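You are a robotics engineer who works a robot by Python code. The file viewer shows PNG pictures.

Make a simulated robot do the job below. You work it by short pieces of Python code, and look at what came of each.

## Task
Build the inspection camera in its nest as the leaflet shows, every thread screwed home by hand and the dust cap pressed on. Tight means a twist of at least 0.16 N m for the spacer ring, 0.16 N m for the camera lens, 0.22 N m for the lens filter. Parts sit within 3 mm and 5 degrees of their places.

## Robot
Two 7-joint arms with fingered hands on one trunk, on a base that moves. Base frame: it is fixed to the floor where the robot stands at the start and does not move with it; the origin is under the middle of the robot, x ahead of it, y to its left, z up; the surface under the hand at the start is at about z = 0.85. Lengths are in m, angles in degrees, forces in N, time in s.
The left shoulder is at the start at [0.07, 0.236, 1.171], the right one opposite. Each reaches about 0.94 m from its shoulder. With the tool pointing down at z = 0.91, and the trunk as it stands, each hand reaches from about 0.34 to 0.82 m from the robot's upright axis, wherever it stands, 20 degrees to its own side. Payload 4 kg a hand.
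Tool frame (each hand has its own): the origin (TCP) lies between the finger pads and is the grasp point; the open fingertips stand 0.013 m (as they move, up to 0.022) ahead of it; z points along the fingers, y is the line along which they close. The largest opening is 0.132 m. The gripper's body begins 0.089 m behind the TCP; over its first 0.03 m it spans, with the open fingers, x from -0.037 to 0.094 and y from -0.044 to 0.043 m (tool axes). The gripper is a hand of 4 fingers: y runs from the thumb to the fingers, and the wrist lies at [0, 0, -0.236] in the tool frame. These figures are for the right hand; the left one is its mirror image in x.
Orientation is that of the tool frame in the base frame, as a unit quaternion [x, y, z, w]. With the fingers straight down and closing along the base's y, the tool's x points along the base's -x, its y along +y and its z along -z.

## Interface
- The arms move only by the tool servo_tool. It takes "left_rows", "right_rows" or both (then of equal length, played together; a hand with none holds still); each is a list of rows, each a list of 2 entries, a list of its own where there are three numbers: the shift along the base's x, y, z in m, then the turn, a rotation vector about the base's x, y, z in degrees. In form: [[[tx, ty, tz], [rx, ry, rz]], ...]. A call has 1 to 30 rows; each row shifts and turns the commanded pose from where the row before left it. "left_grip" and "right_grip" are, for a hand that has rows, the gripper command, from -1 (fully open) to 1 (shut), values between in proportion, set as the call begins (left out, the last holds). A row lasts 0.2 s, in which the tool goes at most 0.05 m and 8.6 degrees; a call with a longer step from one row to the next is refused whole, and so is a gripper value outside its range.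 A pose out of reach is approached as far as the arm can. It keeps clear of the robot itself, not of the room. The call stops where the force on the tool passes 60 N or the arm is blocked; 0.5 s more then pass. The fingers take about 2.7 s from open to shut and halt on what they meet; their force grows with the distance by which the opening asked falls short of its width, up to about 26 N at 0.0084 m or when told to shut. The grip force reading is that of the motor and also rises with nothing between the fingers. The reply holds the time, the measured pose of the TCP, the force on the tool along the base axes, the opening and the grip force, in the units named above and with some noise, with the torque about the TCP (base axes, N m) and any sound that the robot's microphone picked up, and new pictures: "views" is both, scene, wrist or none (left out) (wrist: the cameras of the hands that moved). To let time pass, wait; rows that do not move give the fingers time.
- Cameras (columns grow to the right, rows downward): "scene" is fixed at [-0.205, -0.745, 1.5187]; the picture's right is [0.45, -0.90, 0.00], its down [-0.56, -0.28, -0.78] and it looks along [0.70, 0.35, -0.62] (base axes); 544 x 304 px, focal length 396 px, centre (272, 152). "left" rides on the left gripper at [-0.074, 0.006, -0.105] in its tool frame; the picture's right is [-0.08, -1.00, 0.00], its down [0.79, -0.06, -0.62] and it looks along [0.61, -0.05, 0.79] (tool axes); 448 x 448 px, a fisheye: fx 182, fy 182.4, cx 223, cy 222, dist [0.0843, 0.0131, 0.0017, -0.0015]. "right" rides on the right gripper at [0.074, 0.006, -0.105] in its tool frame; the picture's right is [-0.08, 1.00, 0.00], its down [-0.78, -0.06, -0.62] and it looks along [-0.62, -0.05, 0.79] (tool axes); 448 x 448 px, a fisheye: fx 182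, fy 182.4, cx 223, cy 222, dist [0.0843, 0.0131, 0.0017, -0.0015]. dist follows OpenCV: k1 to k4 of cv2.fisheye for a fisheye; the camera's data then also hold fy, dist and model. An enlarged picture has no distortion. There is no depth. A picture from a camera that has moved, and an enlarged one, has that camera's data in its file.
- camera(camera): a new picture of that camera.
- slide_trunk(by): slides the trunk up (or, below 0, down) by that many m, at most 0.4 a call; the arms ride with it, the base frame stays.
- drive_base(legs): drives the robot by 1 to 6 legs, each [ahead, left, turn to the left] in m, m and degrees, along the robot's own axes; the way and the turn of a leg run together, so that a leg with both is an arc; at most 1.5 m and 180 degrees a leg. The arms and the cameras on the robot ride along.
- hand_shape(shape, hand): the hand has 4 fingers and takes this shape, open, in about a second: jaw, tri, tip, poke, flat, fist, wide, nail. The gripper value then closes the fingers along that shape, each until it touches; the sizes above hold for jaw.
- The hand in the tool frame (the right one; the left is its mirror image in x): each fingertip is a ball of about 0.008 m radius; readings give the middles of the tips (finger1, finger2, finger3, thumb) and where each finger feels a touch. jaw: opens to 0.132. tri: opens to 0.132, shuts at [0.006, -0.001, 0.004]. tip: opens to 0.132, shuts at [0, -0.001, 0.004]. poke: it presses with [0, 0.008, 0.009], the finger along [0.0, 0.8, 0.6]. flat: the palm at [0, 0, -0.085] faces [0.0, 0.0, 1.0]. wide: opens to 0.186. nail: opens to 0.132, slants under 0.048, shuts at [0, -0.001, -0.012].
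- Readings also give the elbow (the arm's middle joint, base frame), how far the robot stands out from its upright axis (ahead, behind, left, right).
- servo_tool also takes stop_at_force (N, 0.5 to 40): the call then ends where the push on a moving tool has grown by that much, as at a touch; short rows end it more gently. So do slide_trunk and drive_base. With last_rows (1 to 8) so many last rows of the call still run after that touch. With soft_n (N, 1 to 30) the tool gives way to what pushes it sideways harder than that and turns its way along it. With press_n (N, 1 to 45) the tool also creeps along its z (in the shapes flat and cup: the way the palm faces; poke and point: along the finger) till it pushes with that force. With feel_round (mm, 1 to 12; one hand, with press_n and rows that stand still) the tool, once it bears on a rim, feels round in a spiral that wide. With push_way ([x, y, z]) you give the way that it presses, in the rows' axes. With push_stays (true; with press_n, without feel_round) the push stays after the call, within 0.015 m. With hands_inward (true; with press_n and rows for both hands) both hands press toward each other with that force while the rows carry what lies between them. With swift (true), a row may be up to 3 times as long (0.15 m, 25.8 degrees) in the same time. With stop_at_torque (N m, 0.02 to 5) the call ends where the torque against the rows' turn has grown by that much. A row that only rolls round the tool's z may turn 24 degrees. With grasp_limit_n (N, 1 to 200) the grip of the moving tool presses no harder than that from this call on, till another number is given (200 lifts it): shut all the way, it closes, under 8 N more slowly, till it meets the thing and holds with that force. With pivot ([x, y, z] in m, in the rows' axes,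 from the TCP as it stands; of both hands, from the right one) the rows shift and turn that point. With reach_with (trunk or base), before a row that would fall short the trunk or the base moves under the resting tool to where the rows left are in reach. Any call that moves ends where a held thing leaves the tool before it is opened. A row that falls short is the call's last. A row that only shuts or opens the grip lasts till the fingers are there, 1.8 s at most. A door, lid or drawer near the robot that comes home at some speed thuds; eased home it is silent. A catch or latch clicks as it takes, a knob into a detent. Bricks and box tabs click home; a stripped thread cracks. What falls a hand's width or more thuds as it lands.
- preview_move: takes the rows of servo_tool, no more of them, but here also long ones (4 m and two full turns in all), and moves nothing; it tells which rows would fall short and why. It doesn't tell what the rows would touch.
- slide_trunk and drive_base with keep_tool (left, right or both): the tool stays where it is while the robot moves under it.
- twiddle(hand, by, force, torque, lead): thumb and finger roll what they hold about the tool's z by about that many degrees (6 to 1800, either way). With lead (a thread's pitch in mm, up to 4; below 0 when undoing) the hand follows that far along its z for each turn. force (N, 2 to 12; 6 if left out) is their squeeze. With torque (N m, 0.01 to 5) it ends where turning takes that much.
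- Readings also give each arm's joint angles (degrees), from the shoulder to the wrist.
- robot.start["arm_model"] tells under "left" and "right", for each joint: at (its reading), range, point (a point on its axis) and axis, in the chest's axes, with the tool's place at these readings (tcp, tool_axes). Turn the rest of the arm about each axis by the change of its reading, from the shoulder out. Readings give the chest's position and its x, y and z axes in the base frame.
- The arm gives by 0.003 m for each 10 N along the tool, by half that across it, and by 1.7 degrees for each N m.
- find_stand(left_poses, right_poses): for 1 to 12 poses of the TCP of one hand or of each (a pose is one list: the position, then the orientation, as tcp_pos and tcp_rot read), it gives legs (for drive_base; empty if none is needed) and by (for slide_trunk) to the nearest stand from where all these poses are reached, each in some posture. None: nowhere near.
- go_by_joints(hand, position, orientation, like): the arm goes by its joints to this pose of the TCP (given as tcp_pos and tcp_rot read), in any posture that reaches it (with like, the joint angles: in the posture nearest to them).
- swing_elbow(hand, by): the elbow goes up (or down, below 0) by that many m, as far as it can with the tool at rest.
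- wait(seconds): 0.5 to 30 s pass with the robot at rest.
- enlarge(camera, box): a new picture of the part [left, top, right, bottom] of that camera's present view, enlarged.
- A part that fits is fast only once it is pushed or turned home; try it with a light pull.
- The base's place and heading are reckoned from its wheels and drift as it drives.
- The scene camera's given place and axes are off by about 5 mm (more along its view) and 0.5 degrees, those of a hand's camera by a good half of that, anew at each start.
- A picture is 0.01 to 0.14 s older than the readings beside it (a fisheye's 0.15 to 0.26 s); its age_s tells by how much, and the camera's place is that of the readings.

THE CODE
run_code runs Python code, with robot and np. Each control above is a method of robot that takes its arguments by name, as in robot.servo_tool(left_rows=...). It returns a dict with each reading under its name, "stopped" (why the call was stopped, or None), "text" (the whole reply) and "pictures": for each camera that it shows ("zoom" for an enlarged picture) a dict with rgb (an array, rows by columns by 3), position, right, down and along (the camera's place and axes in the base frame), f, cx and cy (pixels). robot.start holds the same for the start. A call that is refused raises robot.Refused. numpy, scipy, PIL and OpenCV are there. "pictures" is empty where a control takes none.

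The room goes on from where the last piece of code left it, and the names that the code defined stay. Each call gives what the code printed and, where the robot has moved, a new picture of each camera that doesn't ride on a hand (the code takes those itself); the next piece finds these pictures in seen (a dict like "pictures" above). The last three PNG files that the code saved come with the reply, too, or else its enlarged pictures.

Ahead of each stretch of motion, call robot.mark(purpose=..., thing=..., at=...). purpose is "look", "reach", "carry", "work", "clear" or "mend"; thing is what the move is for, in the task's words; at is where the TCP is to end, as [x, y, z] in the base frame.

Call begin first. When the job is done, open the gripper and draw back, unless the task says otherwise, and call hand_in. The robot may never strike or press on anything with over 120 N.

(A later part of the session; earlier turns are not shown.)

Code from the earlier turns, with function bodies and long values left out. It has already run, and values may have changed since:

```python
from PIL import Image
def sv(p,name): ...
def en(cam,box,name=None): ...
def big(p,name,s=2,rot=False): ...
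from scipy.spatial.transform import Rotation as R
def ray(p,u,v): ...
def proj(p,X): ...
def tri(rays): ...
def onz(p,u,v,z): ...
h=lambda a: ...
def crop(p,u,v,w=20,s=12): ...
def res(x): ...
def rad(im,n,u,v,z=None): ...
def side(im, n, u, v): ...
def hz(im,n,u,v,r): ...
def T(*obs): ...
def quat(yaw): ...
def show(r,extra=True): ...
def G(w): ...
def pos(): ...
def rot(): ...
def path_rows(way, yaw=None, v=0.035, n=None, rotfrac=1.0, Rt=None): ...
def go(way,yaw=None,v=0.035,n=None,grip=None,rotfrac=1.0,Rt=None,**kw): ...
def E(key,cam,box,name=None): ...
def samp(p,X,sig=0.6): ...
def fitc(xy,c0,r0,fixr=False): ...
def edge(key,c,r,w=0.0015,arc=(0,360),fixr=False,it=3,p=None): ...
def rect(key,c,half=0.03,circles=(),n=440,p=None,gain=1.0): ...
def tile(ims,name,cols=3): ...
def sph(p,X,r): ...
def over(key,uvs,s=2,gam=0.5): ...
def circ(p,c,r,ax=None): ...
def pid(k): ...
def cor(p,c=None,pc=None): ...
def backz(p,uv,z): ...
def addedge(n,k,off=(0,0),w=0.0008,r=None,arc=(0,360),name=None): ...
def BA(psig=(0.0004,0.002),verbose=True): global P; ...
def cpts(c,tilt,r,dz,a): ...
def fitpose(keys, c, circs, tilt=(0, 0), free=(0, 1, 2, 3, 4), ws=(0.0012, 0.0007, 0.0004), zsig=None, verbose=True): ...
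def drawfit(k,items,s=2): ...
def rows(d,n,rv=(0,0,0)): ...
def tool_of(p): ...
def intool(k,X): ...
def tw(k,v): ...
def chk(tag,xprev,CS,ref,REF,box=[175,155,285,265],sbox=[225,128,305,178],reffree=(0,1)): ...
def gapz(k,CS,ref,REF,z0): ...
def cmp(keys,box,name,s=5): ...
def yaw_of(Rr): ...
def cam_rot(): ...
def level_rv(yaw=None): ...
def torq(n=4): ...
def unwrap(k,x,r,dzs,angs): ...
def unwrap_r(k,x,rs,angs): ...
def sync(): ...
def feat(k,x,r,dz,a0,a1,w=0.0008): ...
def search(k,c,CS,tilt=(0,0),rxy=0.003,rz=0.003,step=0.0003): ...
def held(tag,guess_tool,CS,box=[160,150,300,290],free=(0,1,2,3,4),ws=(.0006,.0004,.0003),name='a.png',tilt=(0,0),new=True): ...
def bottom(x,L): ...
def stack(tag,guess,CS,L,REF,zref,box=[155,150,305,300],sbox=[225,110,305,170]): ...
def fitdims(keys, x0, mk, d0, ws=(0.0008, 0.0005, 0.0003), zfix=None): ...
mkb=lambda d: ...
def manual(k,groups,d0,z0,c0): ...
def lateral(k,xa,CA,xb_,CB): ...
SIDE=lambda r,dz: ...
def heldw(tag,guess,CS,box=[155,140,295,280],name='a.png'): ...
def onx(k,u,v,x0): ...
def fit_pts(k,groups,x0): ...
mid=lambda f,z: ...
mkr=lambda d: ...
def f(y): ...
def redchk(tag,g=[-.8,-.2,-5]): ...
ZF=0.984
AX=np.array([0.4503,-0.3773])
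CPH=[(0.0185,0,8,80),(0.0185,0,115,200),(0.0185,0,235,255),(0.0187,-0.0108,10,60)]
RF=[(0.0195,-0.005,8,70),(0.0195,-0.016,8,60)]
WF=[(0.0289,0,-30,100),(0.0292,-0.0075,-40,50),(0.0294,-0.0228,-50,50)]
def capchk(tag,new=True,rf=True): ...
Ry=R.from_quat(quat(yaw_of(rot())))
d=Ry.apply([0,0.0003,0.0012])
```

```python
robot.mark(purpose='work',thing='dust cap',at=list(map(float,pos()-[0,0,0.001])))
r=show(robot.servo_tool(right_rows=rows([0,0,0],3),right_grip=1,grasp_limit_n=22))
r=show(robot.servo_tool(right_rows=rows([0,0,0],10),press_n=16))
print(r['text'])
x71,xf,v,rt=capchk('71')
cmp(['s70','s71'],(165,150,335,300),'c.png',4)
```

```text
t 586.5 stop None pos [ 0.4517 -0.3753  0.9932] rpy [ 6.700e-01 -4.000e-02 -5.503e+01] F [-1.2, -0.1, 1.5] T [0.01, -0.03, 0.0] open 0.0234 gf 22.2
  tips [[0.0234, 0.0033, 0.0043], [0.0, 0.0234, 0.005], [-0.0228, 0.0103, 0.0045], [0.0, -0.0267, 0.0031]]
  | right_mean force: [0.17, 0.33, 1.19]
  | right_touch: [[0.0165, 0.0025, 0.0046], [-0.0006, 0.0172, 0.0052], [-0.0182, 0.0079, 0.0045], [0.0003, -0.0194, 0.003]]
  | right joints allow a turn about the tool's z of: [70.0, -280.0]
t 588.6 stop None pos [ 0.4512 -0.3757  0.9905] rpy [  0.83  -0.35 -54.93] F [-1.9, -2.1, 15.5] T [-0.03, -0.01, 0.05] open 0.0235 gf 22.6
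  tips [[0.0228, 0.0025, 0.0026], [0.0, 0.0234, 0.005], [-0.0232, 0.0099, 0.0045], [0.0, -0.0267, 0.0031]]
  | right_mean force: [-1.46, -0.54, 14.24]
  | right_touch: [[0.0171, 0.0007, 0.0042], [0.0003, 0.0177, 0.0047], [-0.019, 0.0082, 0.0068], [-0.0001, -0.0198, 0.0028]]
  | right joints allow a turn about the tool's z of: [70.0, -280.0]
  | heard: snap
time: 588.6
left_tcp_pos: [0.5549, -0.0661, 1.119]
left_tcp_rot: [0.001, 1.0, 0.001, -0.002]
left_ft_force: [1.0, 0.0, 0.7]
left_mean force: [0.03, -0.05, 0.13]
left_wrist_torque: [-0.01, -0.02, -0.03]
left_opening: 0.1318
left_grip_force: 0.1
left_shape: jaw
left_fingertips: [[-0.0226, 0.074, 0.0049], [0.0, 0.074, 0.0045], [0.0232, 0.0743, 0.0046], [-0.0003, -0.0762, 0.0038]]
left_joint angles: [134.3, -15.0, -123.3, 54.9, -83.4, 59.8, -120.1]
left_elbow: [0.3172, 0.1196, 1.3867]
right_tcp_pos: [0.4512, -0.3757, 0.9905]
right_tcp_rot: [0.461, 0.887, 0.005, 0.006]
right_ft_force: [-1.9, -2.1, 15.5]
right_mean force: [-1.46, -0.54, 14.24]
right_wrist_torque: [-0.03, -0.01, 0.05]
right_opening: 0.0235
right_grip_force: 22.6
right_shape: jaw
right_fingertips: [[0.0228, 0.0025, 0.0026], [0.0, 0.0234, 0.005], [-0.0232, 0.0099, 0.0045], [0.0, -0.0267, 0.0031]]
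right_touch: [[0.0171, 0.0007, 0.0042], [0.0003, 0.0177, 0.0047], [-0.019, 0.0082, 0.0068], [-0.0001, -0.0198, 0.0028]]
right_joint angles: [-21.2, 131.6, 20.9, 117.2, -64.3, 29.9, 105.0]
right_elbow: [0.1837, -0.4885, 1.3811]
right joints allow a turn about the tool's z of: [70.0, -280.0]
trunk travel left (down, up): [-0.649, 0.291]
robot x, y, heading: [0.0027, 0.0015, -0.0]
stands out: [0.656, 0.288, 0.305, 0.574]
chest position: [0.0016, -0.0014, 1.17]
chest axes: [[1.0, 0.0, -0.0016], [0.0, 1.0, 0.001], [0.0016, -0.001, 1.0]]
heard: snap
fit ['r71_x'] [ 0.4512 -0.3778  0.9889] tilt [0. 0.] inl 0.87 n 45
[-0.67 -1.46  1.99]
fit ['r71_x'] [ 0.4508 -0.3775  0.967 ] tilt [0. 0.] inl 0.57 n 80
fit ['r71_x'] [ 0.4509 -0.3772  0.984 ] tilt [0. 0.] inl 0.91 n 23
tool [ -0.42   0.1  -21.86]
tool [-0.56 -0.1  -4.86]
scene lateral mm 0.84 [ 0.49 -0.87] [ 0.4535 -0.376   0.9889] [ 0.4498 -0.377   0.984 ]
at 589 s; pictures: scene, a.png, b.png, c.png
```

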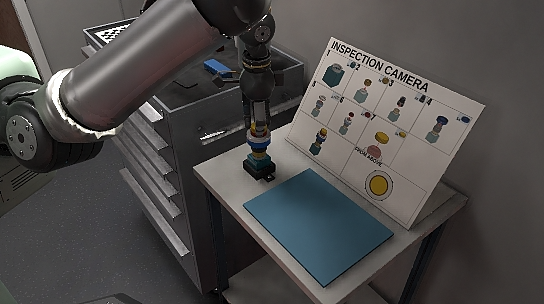

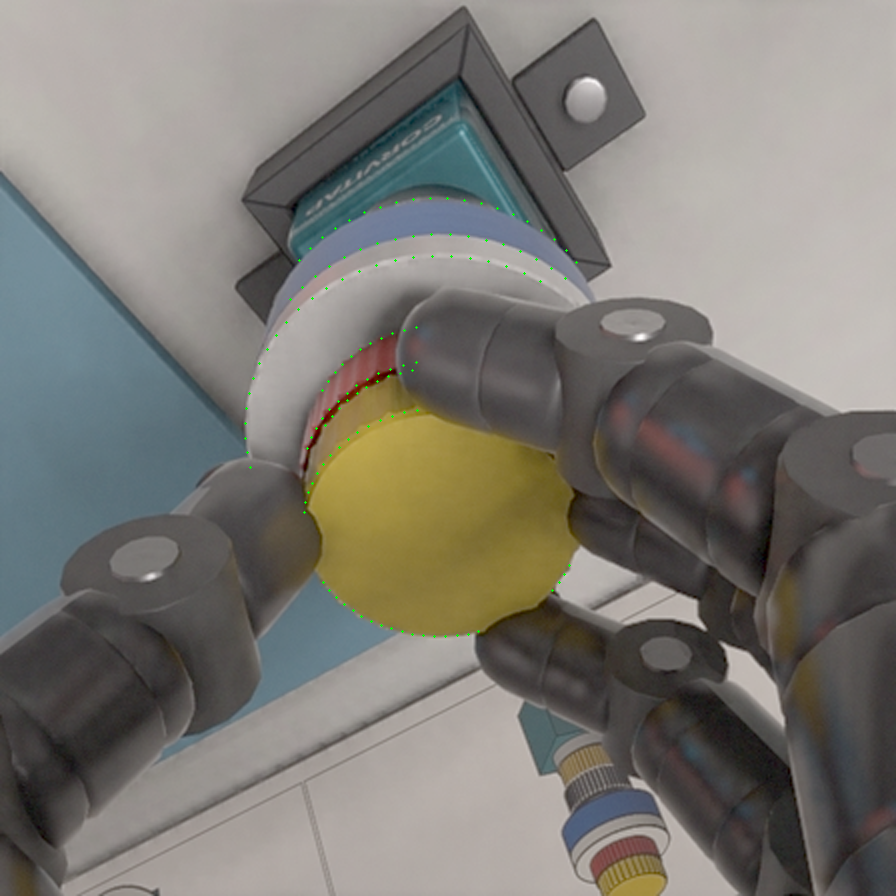

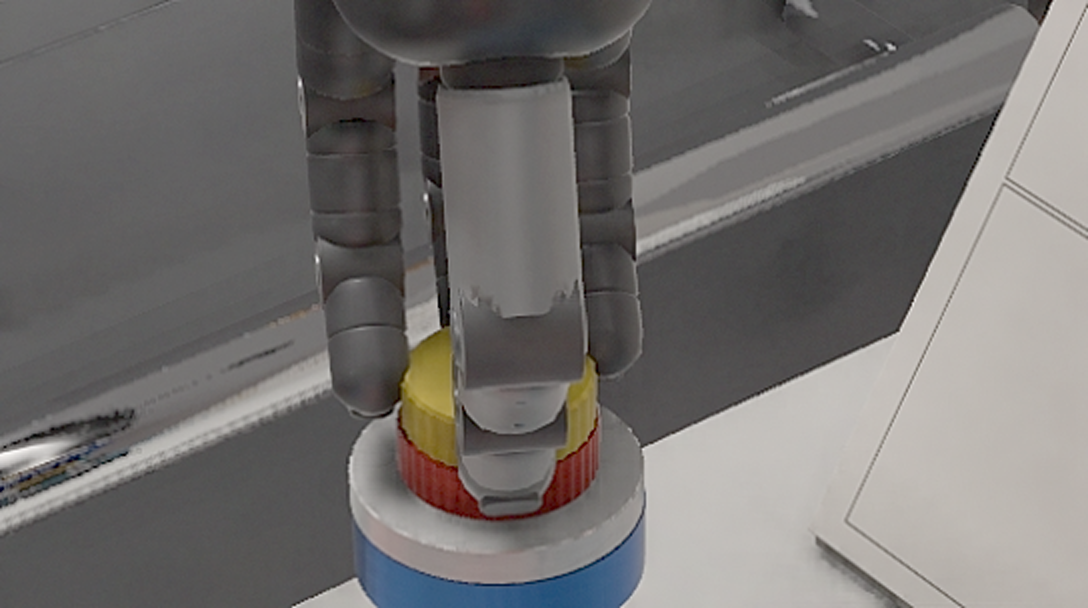

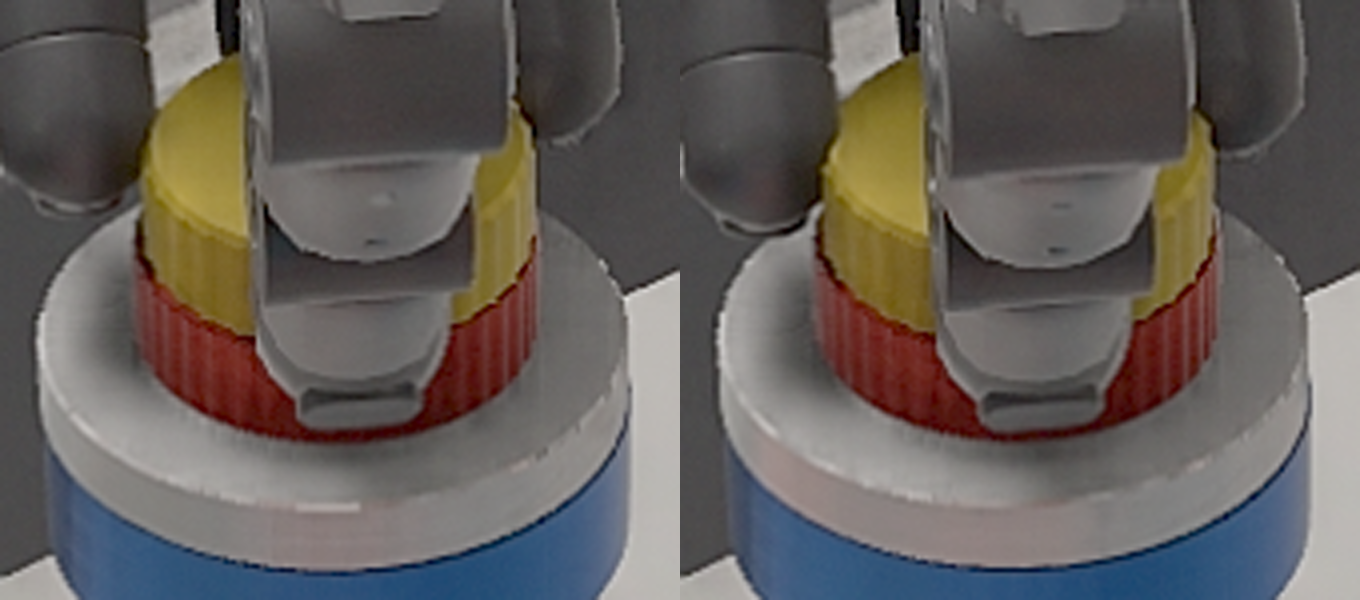

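```python
robot.mark(purpose='clear',thing='dust cap',at=[0.40,-0.50,1.13])
r=show(robot.servo_tool(right_rows=rows([0,0,0.0035],2)+rows([0,0,0],5),right_grip=G(0.07)))
sync();p0=pos()
r=go([p0+[0,0,0.09],np.array([0.40,-0.50,1.13])],yaw=-40,v=0.03,grip=-1)
r=show(robot.wait(seconds=1.0))
E('sf','scene',[215,105,305,190],'a.png');E('lf','left',[305,170,395,260],'b.png')
p=robot.camera(camera='right')['pictures']['right'];big(p,'c.png')
```

```text
t 590.5 stop None pos [ 0.4522 -0.3763  0.9876] rpy [  0.72  -0.14 -54.87] F [0.7, -0.3, -0.5] T [0.0, -0.01, -0.01] open 0.073 gf 0.0
  tips [[0.0227, 0.0429, 0.0048], [-0.0003, 0.0439, 0.0047], [-0.023, 0.0431, 0.0051], [-0.0009, -0.0477, 0.0027]]
  | right_mean force: [-0.33, 0.42, 0.63]
  | right joints allow a turn about the tool's z of: [70.0, -280.0]
t 593.2 stop None pos [ 0.3997 -0.5013  1.1308] rpy [ -0.15   0.07 -40.24] F [0.4, -0.2, 1.0] T [-0.02, -0.03, 0.0] open 0.132 gf 0.1
  tips [[0.0224, 0.0733, 0.0048], [0.0001, 0.0742, 0.0063], [-0.0236, 0.0732, 0.0048], [-0.0002, -0.0754, 0.0049]]
  | right joints allow a turn about the tool's z of: [110.0, -230.0]
t 594.2 stop None pos [ 0.3996 -0.5013  1.1306] rpy [ -0.15   0.07 -40.24] F [-0.4, -0.3, -0.7] T [0.01, 0.01, -0.01] open 0.132 gf 0.1
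  tips [[0.0224, 0.0733, 0.0048], [0.0001, 0.0742, 0.0063], [-0.0236, 0.0732, 0.0048], [-0.0002, -0.0754, 0.0049]]
  | right_mean force: [-0.06, 0.05, 0.25]
at 594 s; pictures: scene, a.png, b.png, c.png
```

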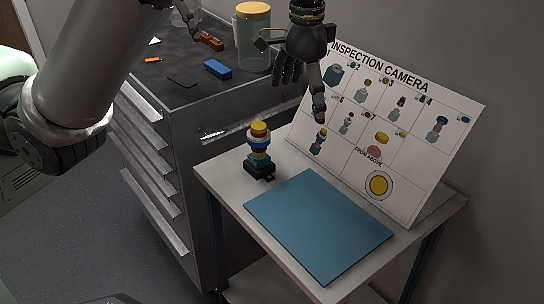

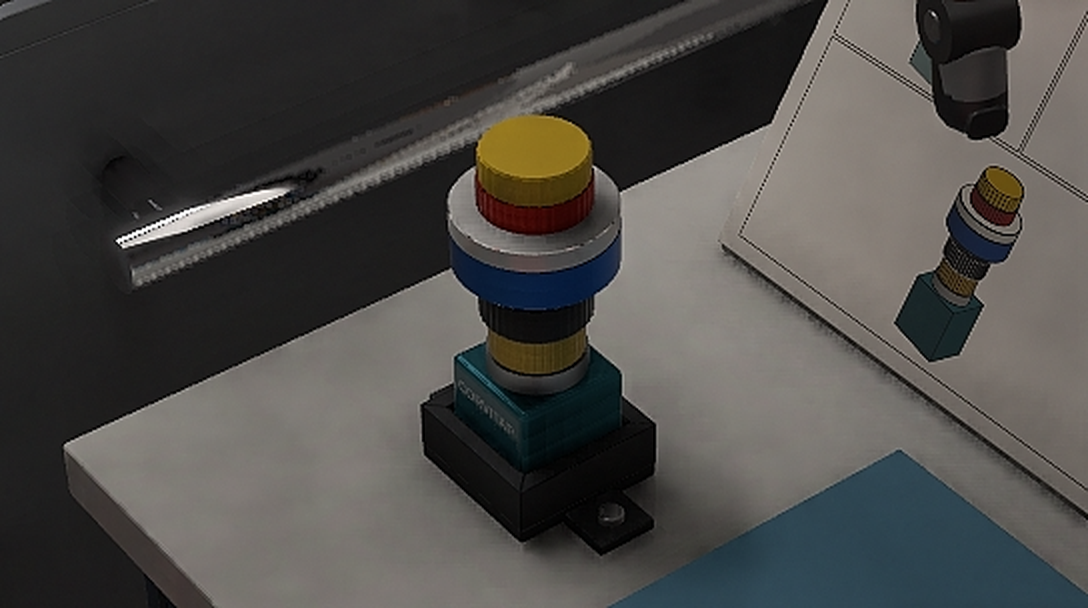

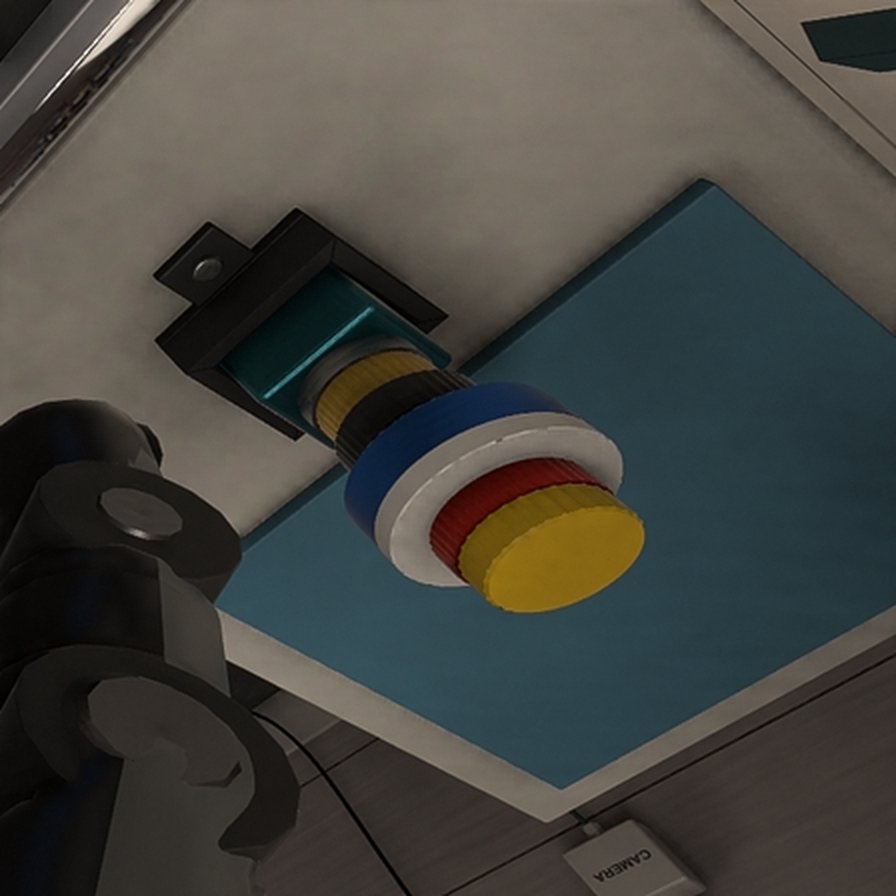

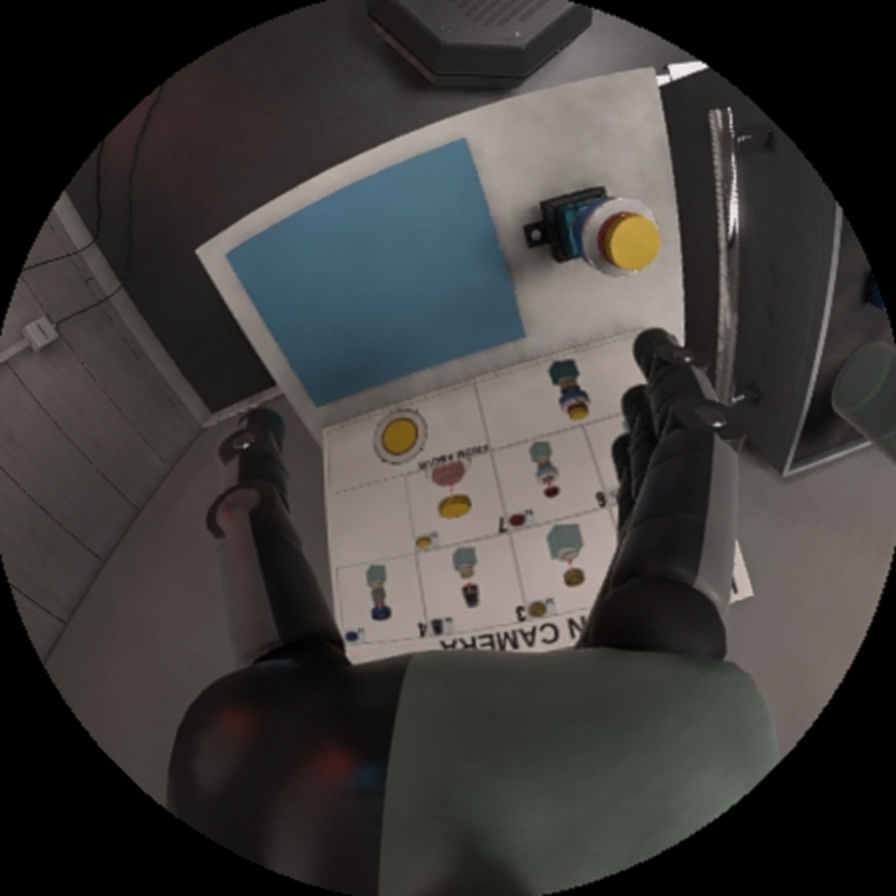

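```python
from PIL import Image
r = robot.camera(camera="scene")
p = r["pictures"]["scene"]
Image.fromarray(p["rgb"]).resize((1088,608), Image.LANCZOS).save("final_scene.png")
print(r["text"][:1200])
r2 = robot.camera(camera="right")
Image.fromarray(r2["pictures"]["right"]["rgb"]).resize((896,896), Image.LANCZOS).save("final_right.png")
```

```text
taken
at 594 s; pictures: final_scene.png, final_right.png
```

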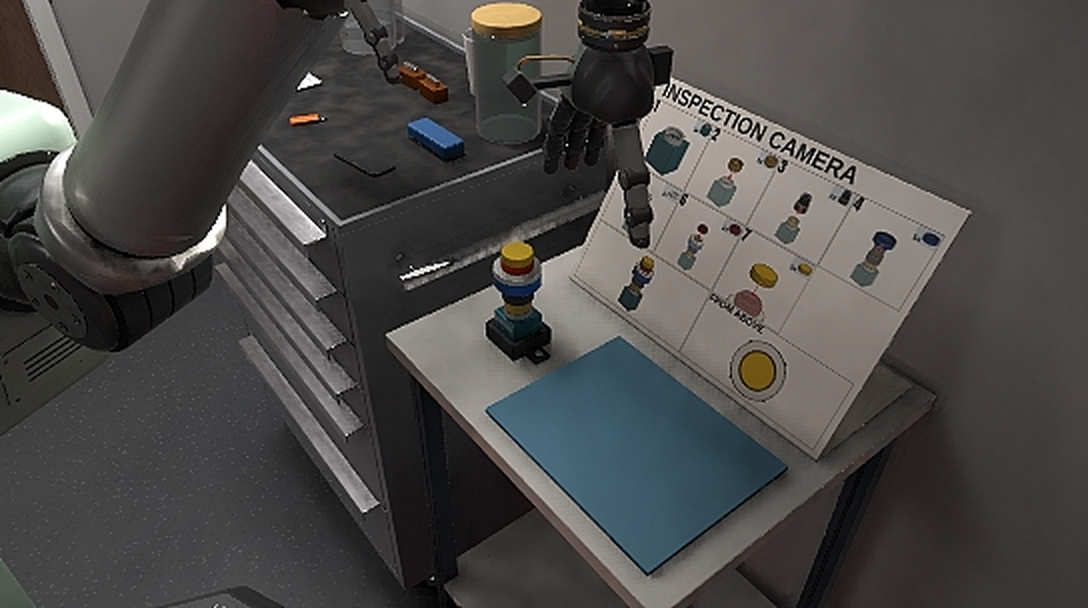

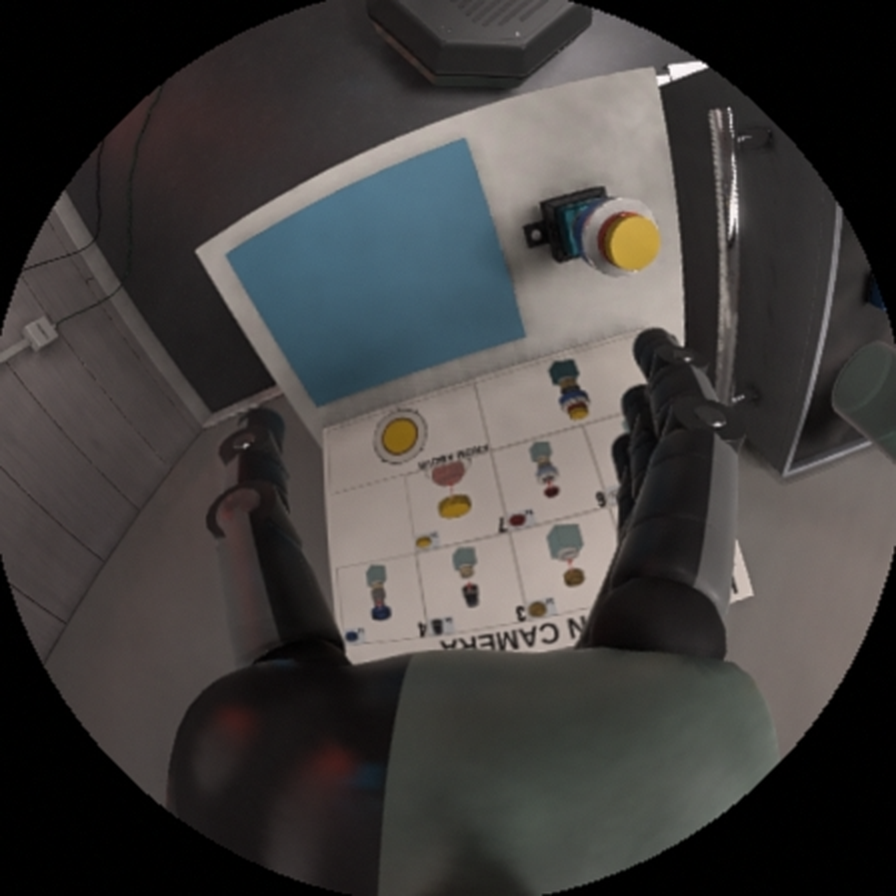

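Request:
hand_in()

```text
Handed in.
```

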